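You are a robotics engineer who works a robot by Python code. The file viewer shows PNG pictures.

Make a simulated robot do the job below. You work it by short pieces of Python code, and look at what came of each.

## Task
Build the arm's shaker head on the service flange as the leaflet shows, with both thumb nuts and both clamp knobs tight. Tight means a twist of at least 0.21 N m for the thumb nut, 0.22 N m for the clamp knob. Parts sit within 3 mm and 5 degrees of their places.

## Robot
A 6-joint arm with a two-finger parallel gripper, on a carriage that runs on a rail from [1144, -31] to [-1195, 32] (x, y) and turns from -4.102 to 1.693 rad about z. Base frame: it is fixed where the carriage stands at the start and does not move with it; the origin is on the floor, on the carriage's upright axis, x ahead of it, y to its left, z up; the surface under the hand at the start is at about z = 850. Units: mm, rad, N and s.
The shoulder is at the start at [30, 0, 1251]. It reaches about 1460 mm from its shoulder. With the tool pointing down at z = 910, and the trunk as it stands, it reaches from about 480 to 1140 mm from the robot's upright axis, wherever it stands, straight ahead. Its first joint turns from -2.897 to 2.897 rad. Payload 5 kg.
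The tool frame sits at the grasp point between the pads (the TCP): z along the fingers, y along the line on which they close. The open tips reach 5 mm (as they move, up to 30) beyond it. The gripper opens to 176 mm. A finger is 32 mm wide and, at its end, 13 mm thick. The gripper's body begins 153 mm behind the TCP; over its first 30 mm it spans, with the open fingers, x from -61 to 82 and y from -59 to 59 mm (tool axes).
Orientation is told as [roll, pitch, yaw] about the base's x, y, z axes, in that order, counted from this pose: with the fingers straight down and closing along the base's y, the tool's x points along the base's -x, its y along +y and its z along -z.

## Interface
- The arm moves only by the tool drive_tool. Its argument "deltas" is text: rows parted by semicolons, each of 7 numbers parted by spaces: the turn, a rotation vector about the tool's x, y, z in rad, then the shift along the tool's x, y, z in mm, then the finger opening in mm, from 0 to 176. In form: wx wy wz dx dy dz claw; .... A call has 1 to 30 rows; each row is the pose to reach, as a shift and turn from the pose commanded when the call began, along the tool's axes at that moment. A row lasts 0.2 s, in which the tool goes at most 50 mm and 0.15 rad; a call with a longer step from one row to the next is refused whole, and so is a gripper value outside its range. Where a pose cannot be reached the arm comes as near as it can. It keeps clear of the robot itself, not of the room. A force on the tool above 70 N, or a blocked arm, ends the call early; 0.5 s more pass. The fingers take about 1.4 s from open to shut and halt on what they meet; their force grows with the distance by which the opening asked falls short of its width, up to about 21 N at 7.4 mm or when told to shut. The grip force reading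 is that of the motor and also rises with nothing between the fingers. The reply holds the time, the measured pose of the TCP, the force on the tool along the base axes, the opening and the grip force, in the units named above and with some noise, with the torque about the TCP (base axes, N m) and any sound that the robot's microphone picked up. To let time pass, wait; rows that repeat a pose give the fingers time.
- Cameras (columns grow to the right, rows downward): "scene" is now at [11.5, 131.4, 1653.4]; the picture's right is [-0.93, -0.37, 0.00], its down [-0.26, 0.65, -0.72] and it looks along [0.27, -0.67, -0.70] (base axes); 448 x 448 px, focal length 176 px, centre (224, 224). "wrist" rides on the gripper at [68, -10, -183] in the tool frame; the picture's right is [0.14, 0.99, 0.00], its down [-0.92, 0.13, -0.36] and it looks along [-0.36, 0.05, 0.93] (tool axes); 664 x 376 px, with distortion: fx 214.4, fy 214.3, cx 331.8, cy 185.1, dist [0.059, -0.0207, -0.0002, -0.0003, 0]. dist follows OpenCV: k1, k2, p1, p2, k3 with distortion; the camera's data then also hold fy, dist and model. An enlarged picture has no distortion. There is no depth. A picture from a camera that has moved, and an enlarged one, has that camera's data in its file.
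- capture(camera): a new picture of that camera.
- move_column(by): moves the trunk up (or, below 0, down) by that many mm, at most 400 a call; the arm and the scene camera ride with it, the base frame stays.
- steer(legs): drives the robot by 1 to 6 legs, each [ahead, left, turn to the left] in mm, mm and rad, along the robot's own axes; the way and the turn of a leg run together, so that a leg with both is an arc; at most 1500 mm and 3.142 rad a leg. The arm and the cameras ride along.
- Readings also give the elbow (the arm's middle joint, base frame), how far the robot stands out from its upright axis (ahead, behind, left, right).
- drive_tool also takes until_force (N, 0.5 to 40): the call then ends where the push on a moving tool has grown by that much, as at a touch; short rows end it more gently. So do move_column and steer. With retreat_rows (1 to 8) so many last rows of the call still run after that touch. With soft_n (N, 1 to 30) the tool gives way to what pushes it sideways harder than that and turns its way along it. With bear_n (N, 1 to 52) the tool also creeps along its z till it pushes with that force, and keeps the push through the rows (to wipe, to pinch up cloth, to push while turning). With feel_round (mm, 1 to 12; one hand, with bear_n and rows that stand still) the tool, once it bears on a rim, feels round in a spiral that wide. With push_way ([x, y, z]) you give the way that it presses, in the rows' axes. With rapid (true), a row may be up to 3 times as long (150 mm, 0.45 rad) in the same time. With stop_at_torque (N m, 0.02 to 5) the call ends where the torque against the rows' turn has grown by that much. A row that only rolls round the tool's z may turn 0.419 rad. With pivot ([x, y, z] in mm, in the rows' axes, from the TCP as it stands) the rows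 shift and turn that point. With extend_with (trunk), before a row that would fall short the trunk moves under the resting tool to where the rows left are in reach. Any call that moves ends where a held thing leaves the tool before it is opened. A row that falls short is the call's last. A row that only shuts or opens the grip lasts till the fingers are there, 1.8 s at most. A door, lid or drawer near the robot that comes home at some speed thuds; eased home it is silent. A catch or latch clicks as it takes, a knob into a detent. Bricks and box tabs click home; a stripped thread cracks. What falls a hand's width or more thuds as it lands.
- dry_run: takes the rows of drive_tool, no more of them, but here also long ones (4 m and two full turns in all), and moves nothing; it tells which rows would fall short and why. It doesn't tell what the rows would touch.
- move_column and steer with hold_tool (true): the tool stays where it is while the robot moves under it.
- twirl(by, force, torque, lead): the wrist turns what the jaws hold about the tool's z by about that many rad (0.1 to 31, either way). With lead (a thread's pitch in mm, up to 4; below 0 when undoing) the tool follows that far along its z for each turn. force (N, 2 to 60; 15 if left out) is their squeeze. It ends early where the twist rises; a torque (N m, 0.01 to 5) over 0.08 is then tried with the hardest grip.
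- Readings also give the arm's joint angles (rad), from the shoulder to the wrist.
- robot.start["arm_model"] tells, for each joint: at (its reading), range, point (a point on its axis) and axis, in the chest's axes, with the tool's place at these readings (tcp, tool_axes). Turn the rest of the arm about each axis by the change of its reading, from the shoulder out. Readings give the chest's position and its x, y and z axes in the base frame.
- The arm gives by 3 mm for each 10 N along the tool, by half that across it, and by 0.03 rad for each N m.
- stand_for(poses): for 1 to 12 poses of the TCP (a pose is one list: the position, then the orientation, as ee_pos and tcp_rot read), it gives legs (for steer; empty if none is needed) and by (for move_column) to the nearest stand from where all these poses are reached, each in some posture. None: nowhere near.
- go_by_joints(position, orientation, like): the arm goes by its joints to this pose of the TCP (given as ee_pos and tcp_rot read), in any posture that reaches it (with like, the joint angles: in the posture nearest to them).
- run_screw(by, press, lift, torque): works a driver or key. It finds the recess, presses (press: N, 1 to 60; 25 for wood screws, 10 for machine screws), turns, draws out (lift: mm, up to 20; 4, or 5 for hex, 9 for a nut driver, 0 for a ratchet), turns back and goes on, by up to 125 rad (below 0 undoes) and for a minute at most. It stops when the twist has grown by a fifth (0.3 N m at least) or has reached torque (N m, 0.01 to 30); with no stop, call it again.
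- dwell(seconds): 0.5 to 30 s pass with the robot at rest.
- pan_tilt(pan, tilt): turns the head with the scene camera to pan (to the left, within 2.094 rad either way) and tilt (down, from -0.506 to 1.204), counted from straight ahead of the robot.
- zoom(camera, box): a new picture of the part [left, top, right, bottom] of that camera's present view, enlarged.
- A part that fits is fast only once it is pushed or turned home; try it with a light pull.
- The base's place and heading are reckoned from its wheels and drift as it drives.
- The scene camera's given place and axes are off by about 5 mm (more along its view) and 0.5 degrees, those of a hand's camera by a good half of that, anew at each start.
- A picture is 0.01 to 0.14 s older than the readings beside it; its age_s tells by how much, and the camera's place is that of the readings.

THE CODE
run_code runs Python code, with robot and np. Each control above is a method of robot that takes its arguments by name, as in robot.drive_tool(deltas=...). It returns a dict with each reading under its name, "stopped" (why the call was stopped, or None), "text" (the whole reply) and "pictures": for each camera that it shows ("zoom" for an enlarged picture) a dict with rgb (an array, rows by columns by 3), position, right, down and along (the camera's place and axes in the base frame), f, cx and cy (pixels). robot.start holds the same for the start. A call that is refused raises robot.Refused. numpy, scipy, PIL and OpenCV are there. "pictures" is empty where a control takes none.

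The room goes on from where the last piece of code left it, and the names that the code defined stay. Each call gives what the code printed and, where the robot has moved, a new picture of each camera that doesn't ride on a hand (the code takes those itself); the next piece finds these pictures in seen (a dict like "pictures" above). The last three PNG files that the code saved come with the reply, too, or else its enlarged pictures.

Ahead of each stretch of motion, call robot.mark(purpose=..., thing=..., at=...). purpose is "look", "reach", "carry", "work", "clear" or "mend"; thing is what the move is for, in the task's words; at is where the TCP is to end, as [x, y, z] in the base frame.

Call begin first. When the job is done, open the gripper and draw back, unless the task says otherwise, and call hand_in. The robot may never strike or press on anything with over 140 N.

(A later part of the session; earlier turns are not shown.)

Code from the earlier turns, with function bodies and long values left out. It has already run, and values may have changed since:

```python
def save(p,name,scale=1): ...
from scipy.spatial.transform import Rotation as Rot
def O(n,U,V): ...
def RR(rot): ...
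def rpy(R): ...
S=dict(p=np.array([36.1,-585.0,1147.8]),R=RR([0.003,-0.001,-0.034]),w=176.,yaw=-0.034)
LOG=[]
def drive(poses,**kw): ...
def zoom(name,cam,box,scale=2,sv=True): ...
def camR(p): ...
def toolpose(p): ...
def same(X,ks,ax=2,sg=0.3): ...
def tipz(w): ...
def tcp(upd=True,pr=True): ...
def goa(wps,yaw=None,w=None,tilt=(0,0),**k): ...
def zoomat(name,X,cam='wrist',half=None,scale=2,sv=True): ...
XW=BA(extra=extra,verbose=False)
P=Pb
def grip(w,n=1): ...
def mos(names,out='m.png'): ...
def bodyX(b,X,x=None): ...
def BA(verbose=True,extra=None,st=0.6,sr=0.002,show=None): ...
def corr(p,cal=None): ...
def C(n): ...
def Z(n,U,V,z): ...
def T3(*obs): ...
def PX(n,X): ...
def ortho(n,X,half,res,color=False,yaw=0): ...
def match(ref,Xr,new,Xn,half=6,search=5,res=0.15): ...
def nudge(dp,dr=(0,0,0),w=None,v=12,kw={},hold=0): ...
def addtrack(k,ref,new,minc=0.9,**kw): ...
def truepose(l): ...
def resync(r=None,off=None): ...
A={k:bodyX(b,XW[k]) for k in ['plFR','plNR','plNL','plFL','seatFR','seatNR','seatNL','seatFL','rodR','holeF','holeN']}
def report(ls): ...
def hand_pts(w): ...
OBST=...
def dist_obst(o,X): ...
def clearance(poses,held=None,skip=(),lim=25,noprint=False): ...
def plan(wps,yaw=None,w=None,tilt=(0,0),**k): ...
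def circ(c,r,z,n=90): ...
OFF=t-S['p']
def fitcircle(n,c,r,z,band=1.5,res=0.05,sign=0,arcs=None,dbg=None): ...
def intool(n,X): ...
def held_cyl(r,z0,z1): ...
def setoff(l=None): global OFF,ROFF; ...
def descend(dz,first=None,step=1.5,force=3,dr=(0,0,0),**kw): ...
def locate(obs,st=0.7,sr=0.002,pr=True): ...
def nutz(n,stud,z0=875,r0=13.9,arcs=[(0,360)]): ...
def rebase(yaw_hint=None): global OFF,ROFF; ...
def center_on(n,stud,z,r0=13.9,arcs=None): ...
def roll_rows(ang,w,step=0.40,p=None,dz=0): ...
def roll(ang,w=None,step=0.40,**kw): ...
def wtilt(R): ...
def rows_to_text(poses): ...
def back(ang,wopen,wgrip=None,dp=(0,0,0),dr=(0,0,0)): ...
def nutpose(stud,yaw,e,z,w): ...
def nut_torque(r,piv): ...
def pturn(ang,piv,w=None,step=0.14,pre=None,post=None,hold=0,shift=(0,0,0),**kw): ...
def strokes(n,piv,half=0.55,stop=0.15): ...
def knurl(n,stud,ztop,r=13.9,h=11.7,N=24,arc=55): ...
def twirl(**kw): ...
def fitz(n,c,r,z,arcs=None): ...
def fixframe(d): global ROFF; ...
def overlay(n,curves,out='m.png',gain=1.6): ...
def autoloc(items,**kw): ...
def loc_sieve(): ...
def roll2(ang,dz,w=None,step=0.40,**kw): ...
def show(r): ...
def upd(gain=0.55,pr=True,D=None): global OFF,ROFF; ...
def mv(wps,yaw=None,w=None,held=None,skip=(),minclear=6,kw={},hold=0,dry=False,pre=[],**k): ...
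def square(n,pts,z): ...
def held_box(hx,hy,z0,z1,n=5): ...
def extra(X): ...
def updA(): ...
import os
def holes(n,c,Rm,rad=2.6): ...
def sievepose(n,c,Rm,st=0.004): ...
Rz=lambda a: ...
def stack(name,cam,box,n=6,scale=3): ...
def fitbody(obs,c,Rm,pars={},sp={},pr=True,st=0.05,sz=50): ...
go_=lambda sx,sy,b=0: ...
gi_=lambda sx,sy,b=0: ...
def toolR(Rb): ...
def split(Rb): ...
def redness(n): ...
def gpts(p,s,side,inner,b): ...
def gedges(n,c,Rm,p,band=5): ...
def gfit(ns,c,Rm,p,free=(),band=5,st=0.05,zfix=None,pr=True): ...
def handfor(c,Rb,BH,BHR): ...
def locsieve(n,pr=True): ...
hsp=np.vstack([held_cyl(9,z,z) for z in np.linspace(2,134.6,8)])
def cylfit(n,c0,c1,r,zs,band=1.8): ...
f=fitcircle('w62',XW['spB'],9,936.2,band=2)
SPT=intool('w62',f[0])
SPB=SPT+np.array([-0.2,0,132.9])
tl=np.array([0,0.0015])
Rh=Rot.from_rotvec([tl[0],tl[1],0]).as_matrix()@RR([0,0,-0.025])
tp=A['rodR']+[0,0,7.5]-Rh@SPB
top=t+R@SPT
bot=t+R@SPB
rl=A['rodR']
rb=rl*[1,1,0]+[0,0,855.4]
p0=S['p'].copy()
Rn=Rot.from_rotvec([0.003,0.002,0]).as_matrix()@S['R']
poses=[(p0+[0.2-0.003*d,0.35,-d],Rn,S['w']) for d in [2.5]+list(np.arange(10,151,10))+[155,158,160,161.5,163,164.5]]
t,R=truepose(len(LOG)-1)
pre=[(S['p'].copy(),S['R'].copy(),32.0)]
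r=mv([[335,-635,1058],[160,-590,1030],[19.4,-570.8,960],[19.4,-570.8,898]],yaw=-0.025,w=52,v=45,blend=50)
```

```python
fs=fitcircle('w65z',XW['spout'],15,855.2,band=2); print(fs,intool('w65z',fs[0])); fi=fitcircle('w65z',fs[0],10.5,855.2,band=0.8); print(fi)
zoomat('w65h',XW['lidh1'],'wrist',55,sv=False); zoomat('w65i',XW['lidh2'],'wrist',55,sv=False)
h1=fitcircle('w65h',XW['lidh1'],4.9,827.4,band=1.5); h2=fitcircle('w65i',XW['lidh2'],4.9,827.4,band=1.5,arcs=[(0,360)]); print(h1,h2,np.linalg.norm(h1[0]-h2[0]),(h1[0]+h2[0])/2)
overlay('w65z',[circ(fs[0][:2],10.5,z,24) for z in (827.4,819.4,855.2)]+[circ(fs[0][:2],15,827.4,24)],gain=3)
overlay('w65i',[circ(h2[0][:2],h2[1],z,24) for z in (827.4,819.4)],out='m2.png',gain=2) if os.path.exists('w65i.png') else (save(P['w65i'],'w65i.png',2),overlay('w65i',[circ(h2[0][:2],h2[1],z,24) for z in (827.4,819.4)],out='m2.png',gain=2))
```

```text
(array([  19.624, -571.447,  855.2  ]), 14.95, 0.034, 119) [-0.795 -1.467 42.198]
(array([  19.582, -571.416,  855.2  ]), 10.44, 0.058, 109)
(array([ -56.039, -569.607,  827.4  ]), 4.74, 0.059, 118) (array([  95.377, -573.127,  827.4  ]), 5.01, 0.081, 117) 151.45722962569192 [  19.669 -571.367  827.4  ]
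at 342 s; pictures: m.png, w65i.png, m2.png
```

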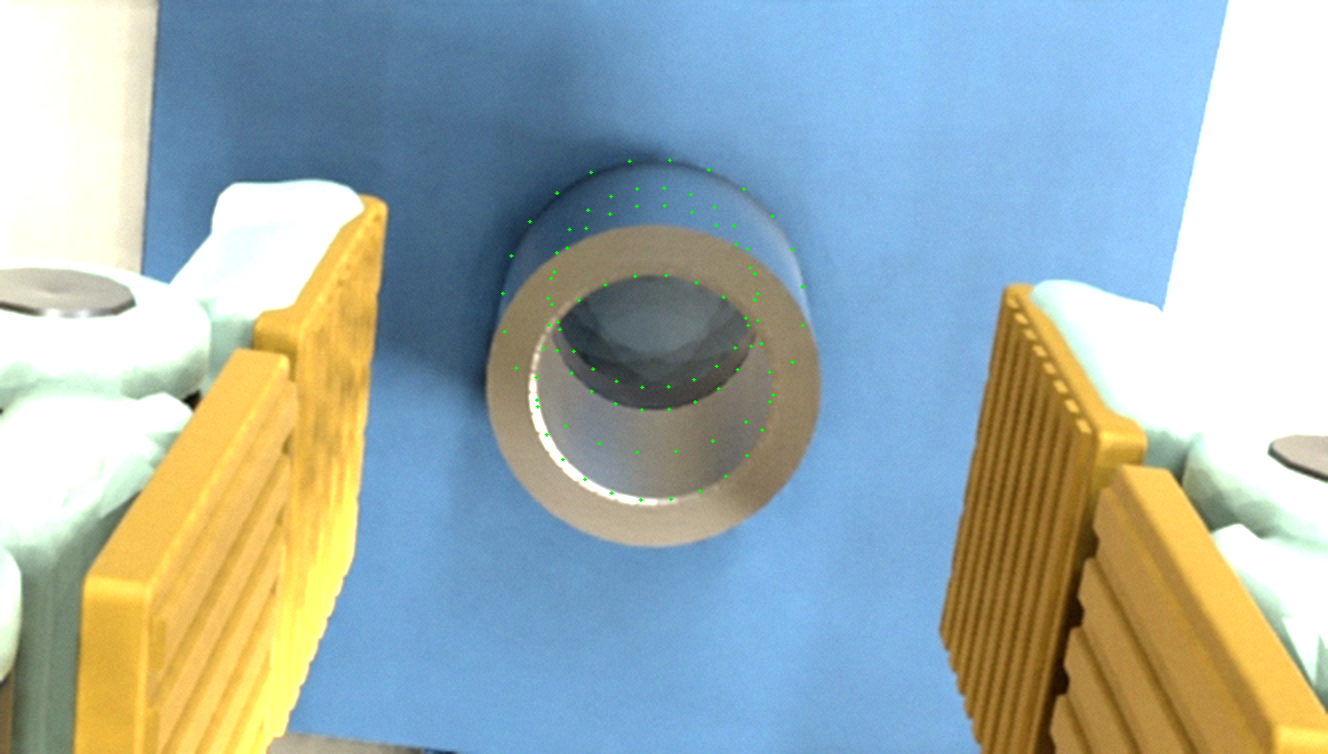

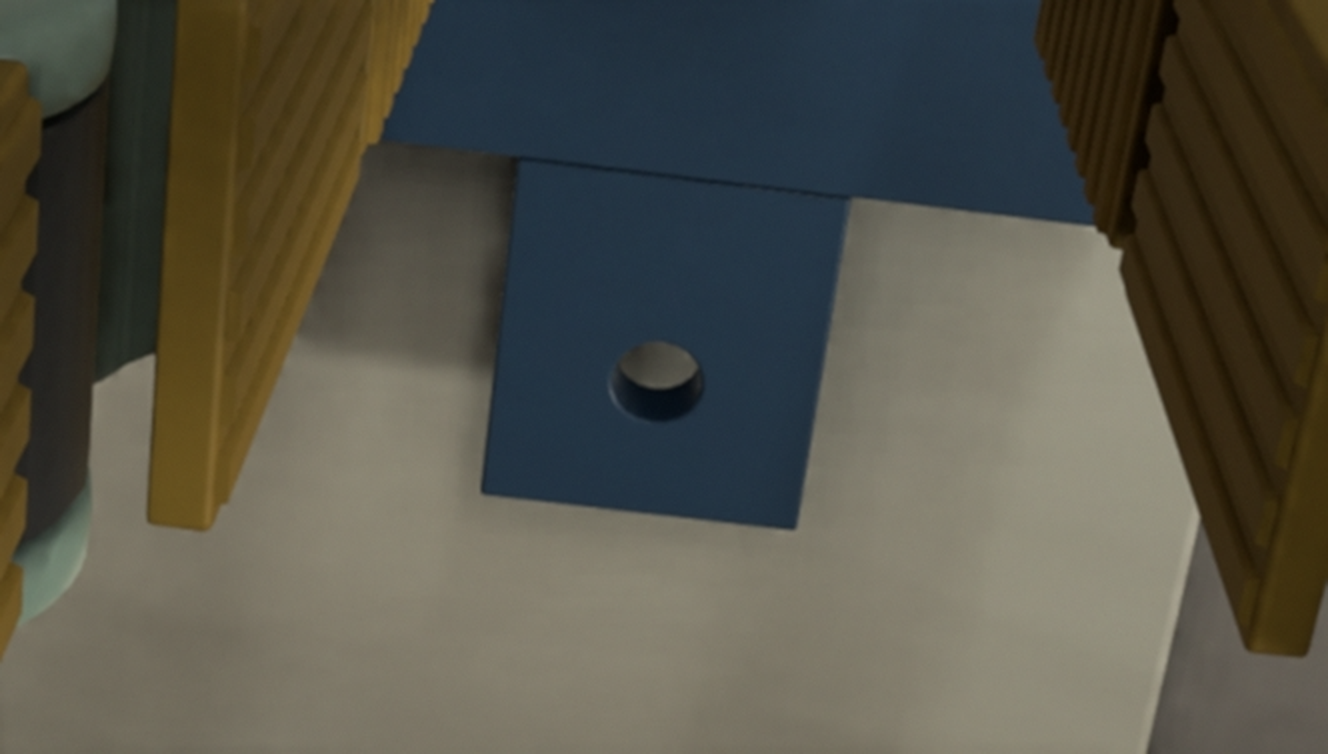

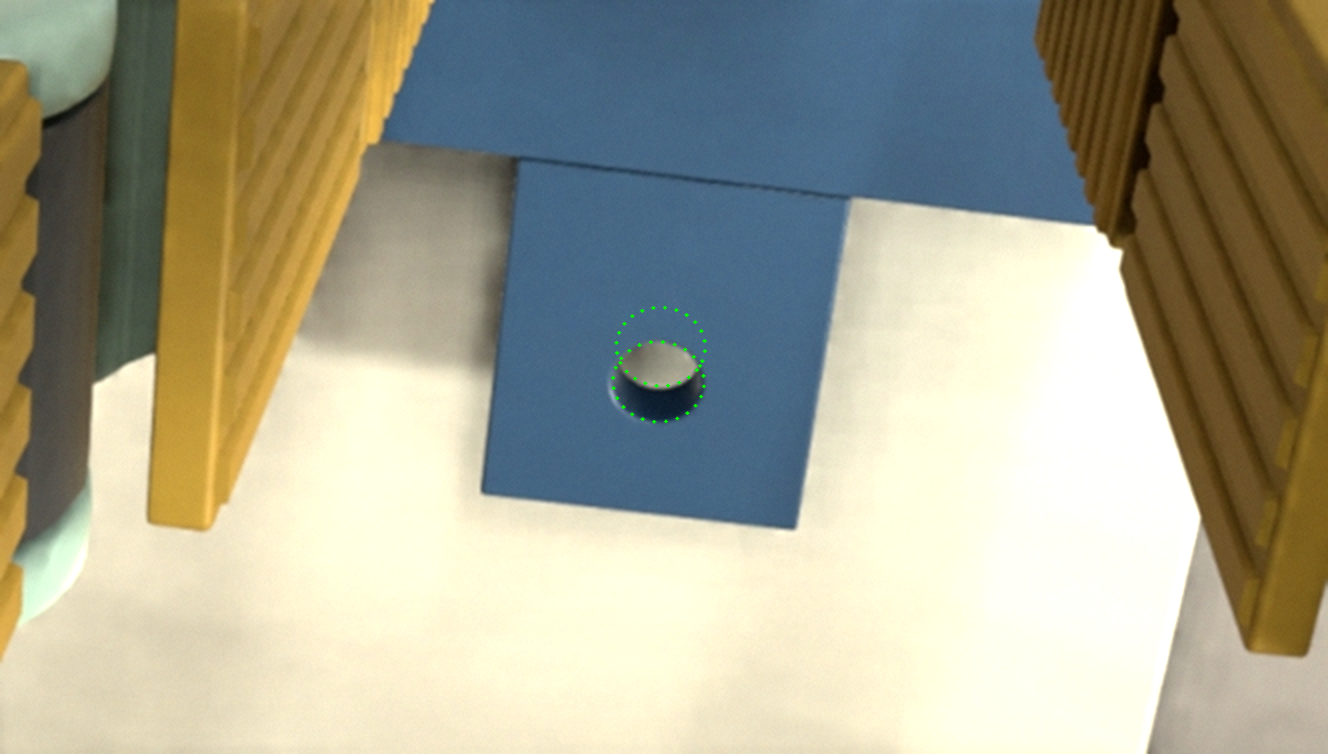

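```python
XW['spout']=fs[0].copy()
r=mv([[19.62,-571.43,880],[19.62,-571.43,859.5]],w=44,skip=('spout','lid'),v=20,hold=1)
zoomat('w66',XW['spout'],'wrist',55,sv=False)
f=fitcircle('w66',XW['spout'],15,855.2,band=2); e=intool('w66',f[0]); print(f,e)
if abs(e[1])<1.2 and abs(e[0])<2:
    grip(18); upd()
zoomat('w67',XW['spout'],'wrist',55)
f=fitcircle('w67',XW['spout'],15,855.2,band=2); print(f,intool('w67',f[0]))
zoomat('w67h',XW['lidh1'],'wrist',55,sv=False); zoomat('w67i',XW['lidh2'],'wrist',55)
h1=fitcircle('w67h',XW['lidh1'],4.8,827.4,band=1.5); h2=fitcircle('w67i',XW['lidh2'],5,827.4,band=1.2); print(h1,h2,np.linalg.norm(h1[0]-h2[0]),(h1[0]+h2[0])/2)
LH1=intool('w67h',h1[0]); LH2=intool('w67i',h2[0]); LSP=intool('w67',f[0]); print(LH1,LH2,LSP)
```

```text
rows 3 clear {}
t 343.0  ee [19.6, -570.5, 859.8] F [1.5, 0.3, -0.1] T [0.05, -0.02, -0.03] w 43.4 0.0 
  est [  19.5  -571.1   859.71] tilt [-0.003  0.001] yaw -0.0275 meas off [-0.22  0.31  3.69]
(array([  19.614, -571.093,  855.2  ]), 14.96, 0.034, 118) [-0.115  0.026  4.508]
t 343.8  ee [19.7, -570.2, 860.1] F [-0.4, -1.0, 0.0] T [-0.05, 0.01, 0.02] w 30.1 20.5 mean force: [0.05, 0.0, -0.04]
  est [  19.5  -570.8   859.93] tilt [-0.004  0.001] yaw -0.028 meas off [-0.14  0.62  3.93]
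(array([  19.71 , -570.933,  855.2  ]), 14.98, 0.047, 116) [-0.216 -0.107  4.727]
(array([ -55.926, -569.158,  827.4  ]), 4.68, 0.095, 120) (array([  95.364, -572.819,  827.4  ]), 5.0, 0.076, 118) 151.33488883374596 [  19.719 -570.989  827.4  ]
[75.422 -0.346 32.579] [-75.912   0.237  32.476] [-0.216 -0.107  4.727]
at 344 s; pictures: scene, w67.png, w67i.png
```

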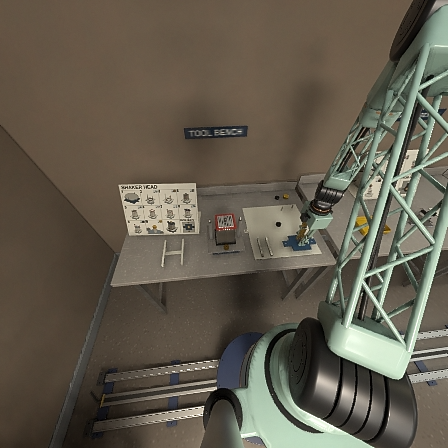

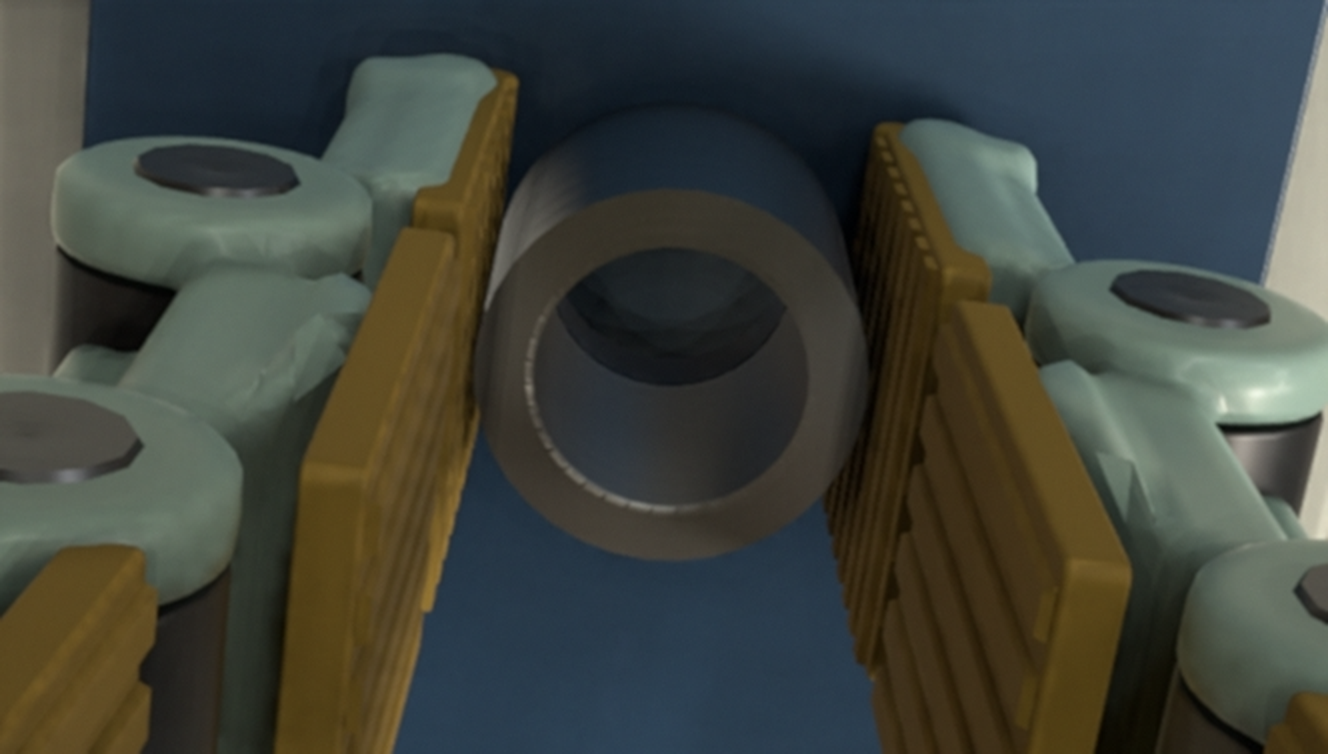

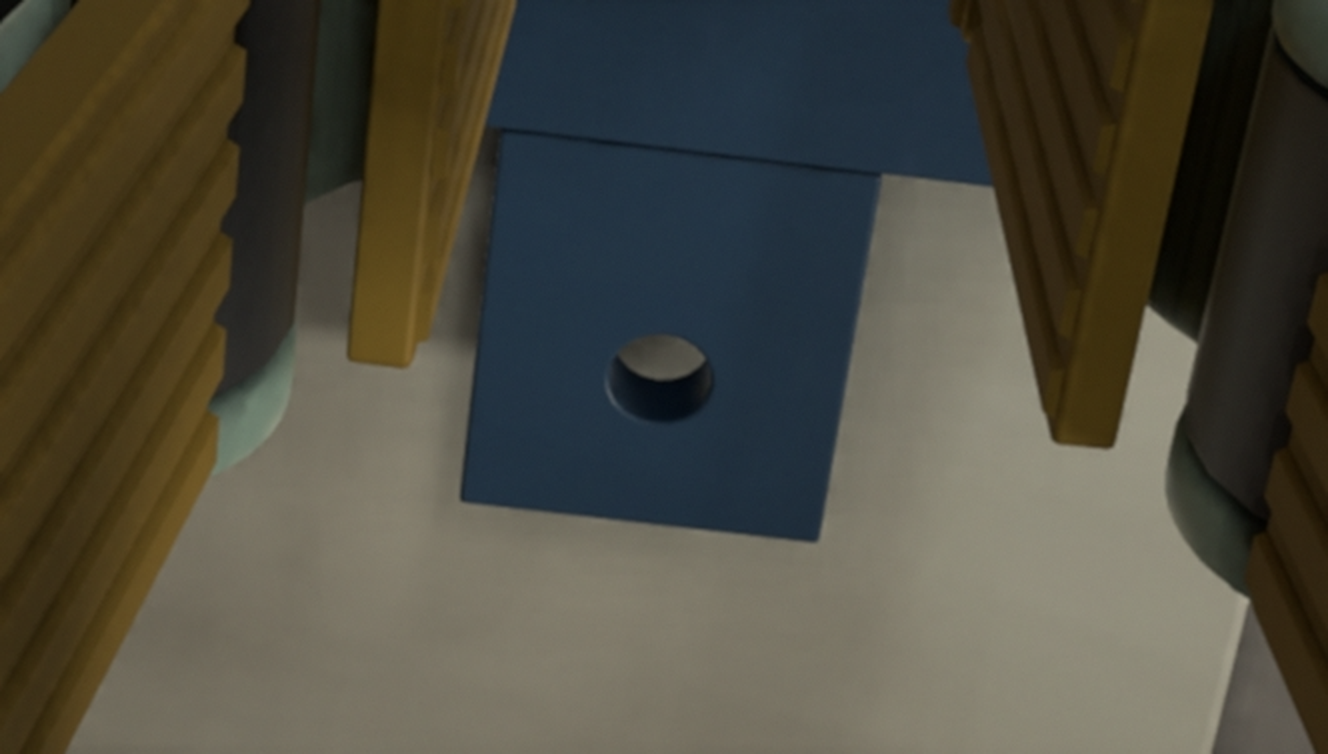

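```python
OBST.pop('lid');OBST.pop('spout')
OBST['rails']=('b',20,-571,55,50,-0.03,819)
LC=(LH1+LH2)/2
hl=np.vstack([held_box(52,52,32.5,41.3),held_box(93,18,32.5,41.3,n=9)])
t,R=truepose(len(LOG)-1); lyaw=np.arctan2(*((h2[0]-h1[0])[1::-1])); ryaw=np.arctan2(*((A['rodL']-A['rodR'])[1::-1])); yt=rpy(R)[2]+ryaw-lyaw; print(lyaw,ryaw,yt)
RC=(A['rodL']+A['rodR'])/2; tl=wtilt(R)*0.6
Rh=Rot.from_rotvec([tl[0],tl[1],0]).as_matrix()@RR([0,0,yt]); tp=np.r_[RC[:2],1025.5]-Rh@LC; print(tp,tl)
robot.mark(purpose='carry',thing='lid',at=list(tp-[0,0,29]))
r=mv([[t[0],t[1],940],[200,-605,1076],[tp[0],tp[1],1076],tp],yaw=yt,tilt=tl,held=hl,skip=('rails',),v=40,blend=45,hold=1,minclear=5)
zoomat('w68',t*0+tp-[0,0,5],'wrist',55)
zoomat('w68h',A['rodR']+[0,0,12],'wrist',55)
zoom('s68','scene',[204,200,248,244],3)
```

```text
-0.024192808599663336 -0.025423571476353518 -0.02927477465175357
[ 436.55  -642.361 1058.027] [-0.002  0.   ]
  rows 18 clear {'rodR': (8.1, 16), 'rodL': (8.1, 17), 'board': (17.4, 0), 'bench': (22.7, 0), 'svk': (6.0, 16)}
t 347.8  ee [435.8, -644.8, 1060.6] F [-0.7, -0.6, -2.5] T [0.0, 0.03, 0.0] w 30.1 20.6 
  est [ 435.75 -644.5  1059.83] tilt [-0.004  0.   ] yaw -0.0277 meas off [-1.08 -2.14  5.87]
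at 348 s; pictures: scene, w68.png, w68h.png, s68.png
```

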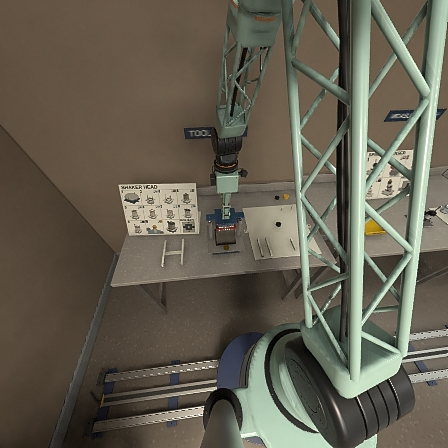

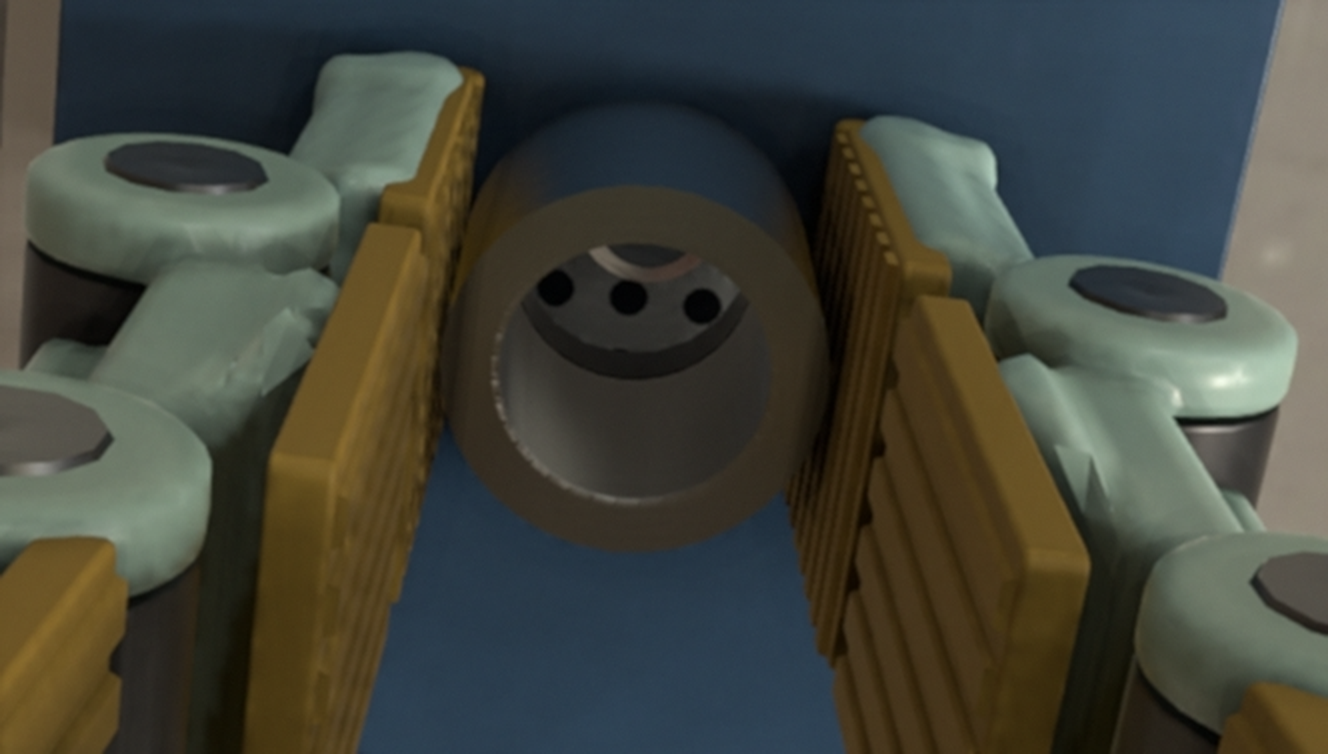

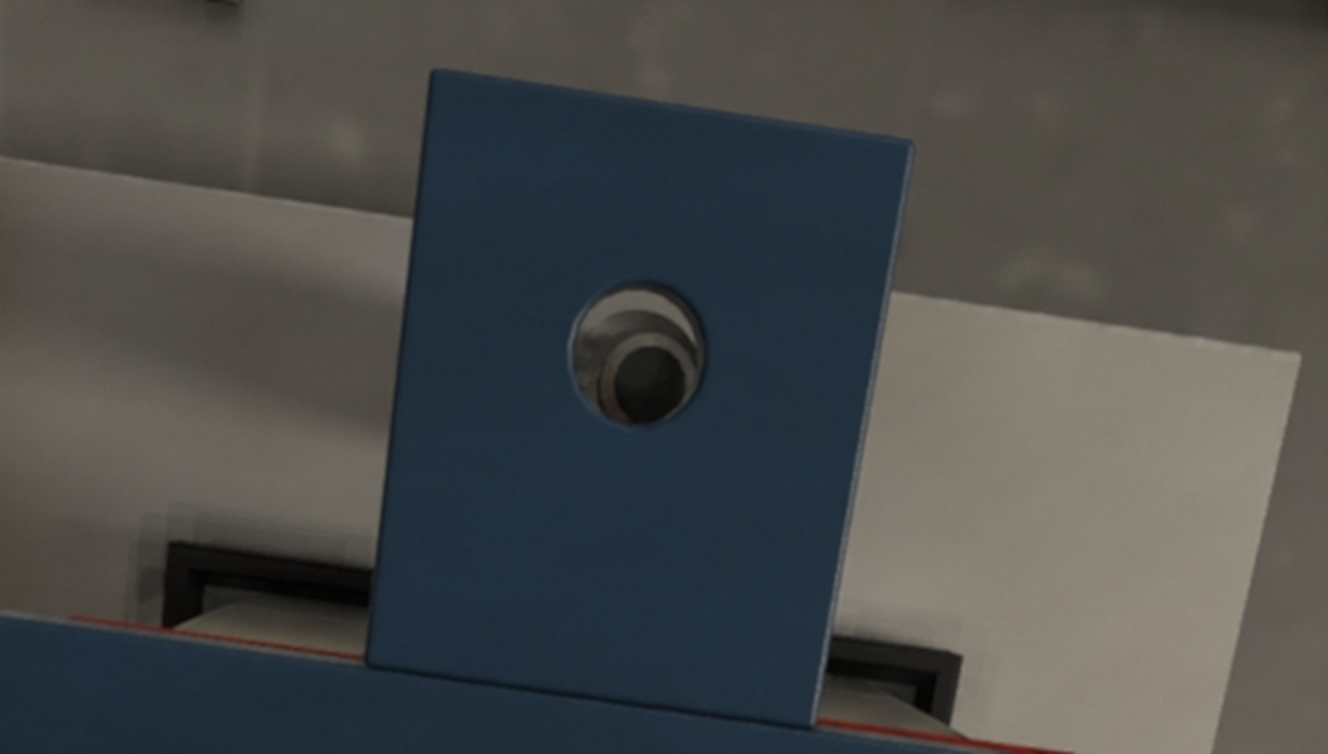

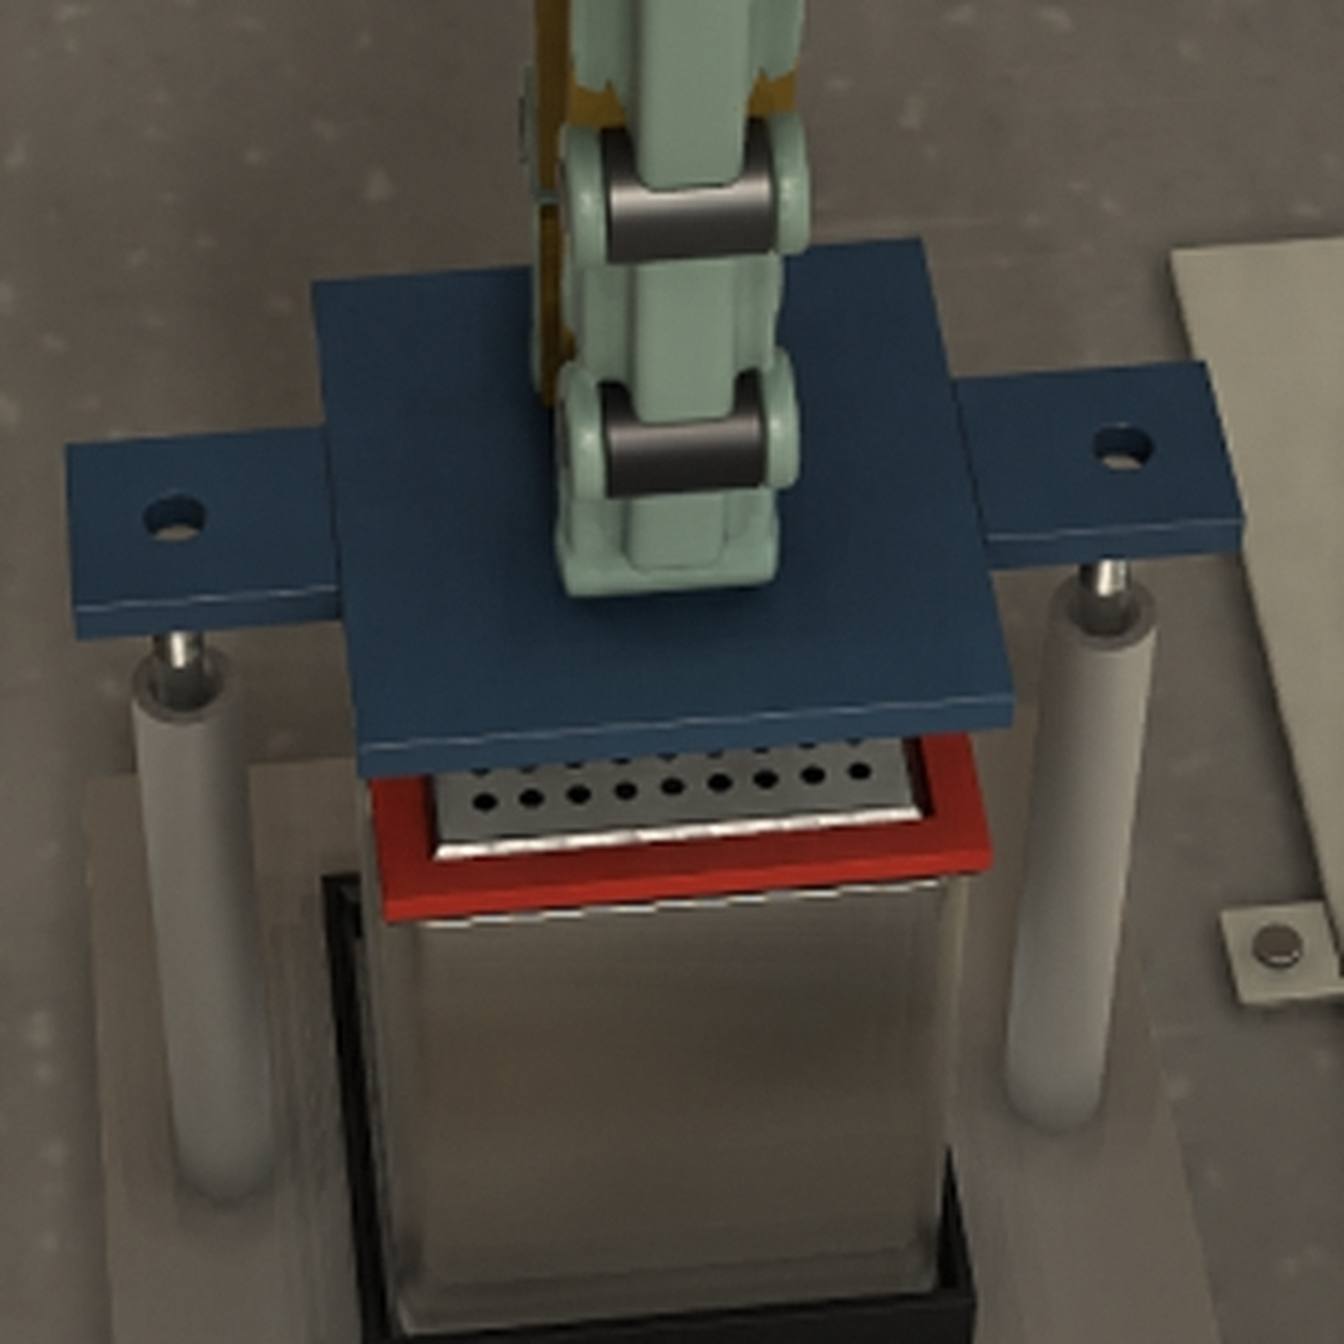

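```python
zoomat('w68a',XW['screwL'],'wrist',sv=False); zoomat('w68b',XW['board2'],'wrist',sv=False); zoomat('w68i',A['rodL']+[0,0,17],'wrist',55)
print({k:np.round(v,2) for k,v in A.items()})
autoloc([('screwL','w5d','w68a'),('board2','w5e','w68b')])
fr=fitcircle('w68h',Z('w68h',648,384,1008.5),2.95,1008.5,band=0.5); print('rod',fr)
t,R=truepose(len(LOG)-1); zl=(t+R@LH1)[2]
h1=fitcircle('w68h',t+R@LH1,4.9,zl,band=0.7); h2=fitcircle('w68i',t+R@LH2,5,(t+R@LH2)[2],band=1.0); print(h1,h2,intool('w68h',h1[0]),intool('w68i',h2[0]))
print('lid yaw',np.arctan2(*((h2[0]-h1[0])[1::-1])),'rod-hole',(fr[0]-h1[0]).round(2))
s1=fitcircle('s68',h1[0],4.9,zl,band=1.2); s2=fitcircle('s68',h2[0],4.9,zl,band=1.2); print(s1,s2,np.arctan2(*((s2[0]-s1[0])[1::-1])))
print('edge yaw',np.arctan2(*((Z('s68',362,747,zl)-Z('s68',1012,692,zl))[1::-1])),np.arctan2(*((Z('s68',313,283,zl)-Z('s68',921,239,zl))[1::-1])))
print('plate edge yaw',np.arctan2(*((Z('w68h',1300,353,855.4)-Z('w68h',0,157,855.4))[1::-1]))-np.pi/2, Z('w68h',1300,353,855.4),Z('w68h',962,655,869.2),Z('w68h',168,543,869.2))
```

```text
{'plFR': array([ 336.7 , -733.64,  855.19]), 'plNR': array([ 341.83, -545.79,  855.04]), 'plNL': array([ 536.9 , -550.73,  855.2 ]), 'plFL': array([ 532.31, -739.23,  855.2 ]), 'seatFR': array([ 381.72, -695.06,  868.96]), 'seatNR': array([ 384.5 , -587.02,  869.03]), 'seatNL': array([ 492.27, -589.94,  869.36]), 'seatFL': array([ 489.42, -697.72,  869.23]), 'rodR': array([ 360.79, -640.57, 1008.53]), 'holeF': array([ 435.16, -718.72,  855.23]), 'holeN': array([ 438.94, -566.49,  855.44]), 'rodL': array([ 512.77, -644.43, 1009.03])}
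1 marks
located [ 435.72 -644.46 1059.85] [-0.004  0.    -0.028] moved [-0.03  0.04  0.02] res [ 0. -0.]
rod (array([ 361.264, -640.597, 1008.5  ]), 2.9, 0.051, 118)
(array([ 360.306, -642.887, 1027.278]), 4.65, 0.05, 107) (array([ 511.659, -646.612, 1027.361]), 4.96, 0.094, 119) [75.422 -0.388 32.579] [-75.976   0.075  32.476]
lid yaw -0.02460609288109331 rod-hole [  0.96   2.29 -18.78]
(array([ 359.685, -642.854, 1027.278]), 4.03, 0.168, 86) (array([ 511.627, -645.465, 1027.278]), 4.87, 0.13, 113) -0.01718032048614188
edge yaw -0.01940253211016576 -0.02761835482254702
plate edge yaw -0.027718942487416687 [ 341.998 -546.269  855.4  ] [ 384.756 -587.368  869.2  ] [ 382.091 -695.34   869.2  ]
at 348 s; pictures: w68i.png
```

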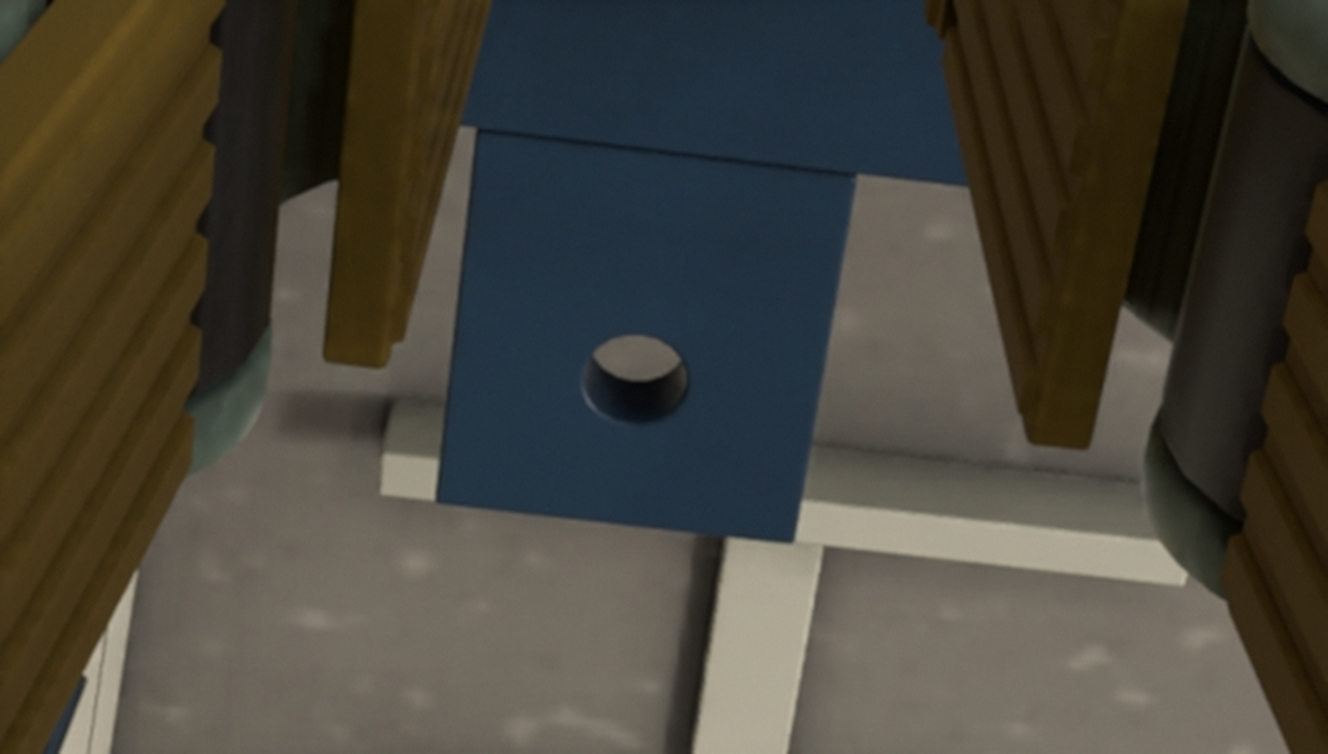

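```python
zoomat('s68b',[20,-571,815],'scene',24,3)
```

```text
at 348 s; pictures: s68b.png
```

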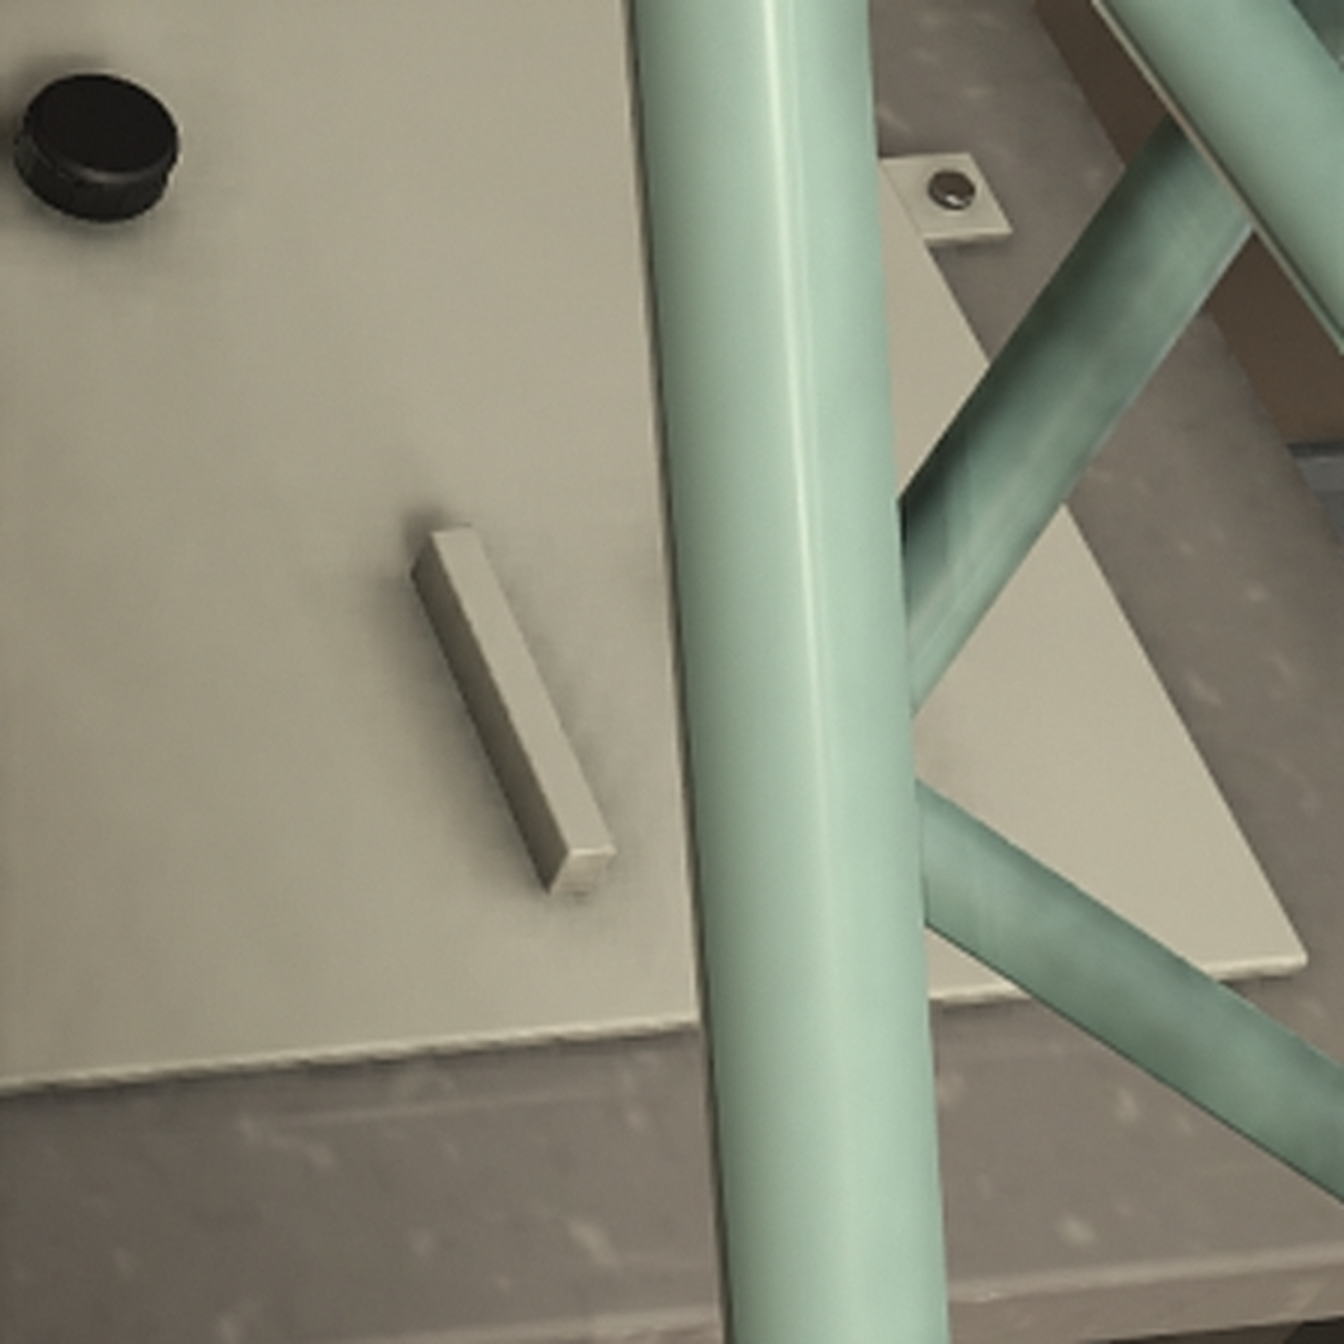

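```python
r=descend(28,first=[0.85,2.25,-5],step=2.2,force=4.5,dr=(0,0,-0.001))
zoomat('w69h',A['rodR']+[0,0,-6],'wrist',55)
zoomat('w69i',A['rodL']+[0,0,-6],'wrist',55)
zoom('s69','scene',[204,200,248,244],3)
```

```text
t 351.2 stopped in row 14: the force on the tool changed by as much  ee [438.1, -640.8, 1030.1] F [0.3, -1.1, -3.0] T [-0.06, -0.02, 0.04] w 30.1 20.5 
  est [ 436.85 -641.44 1029.25] tilt [-0.003  0.002] yaw -0.0283 meas off [-0.26  0.21  5.57]
at 351 s; pictures: scene, w69h.png, w69i.png, s69.png
```

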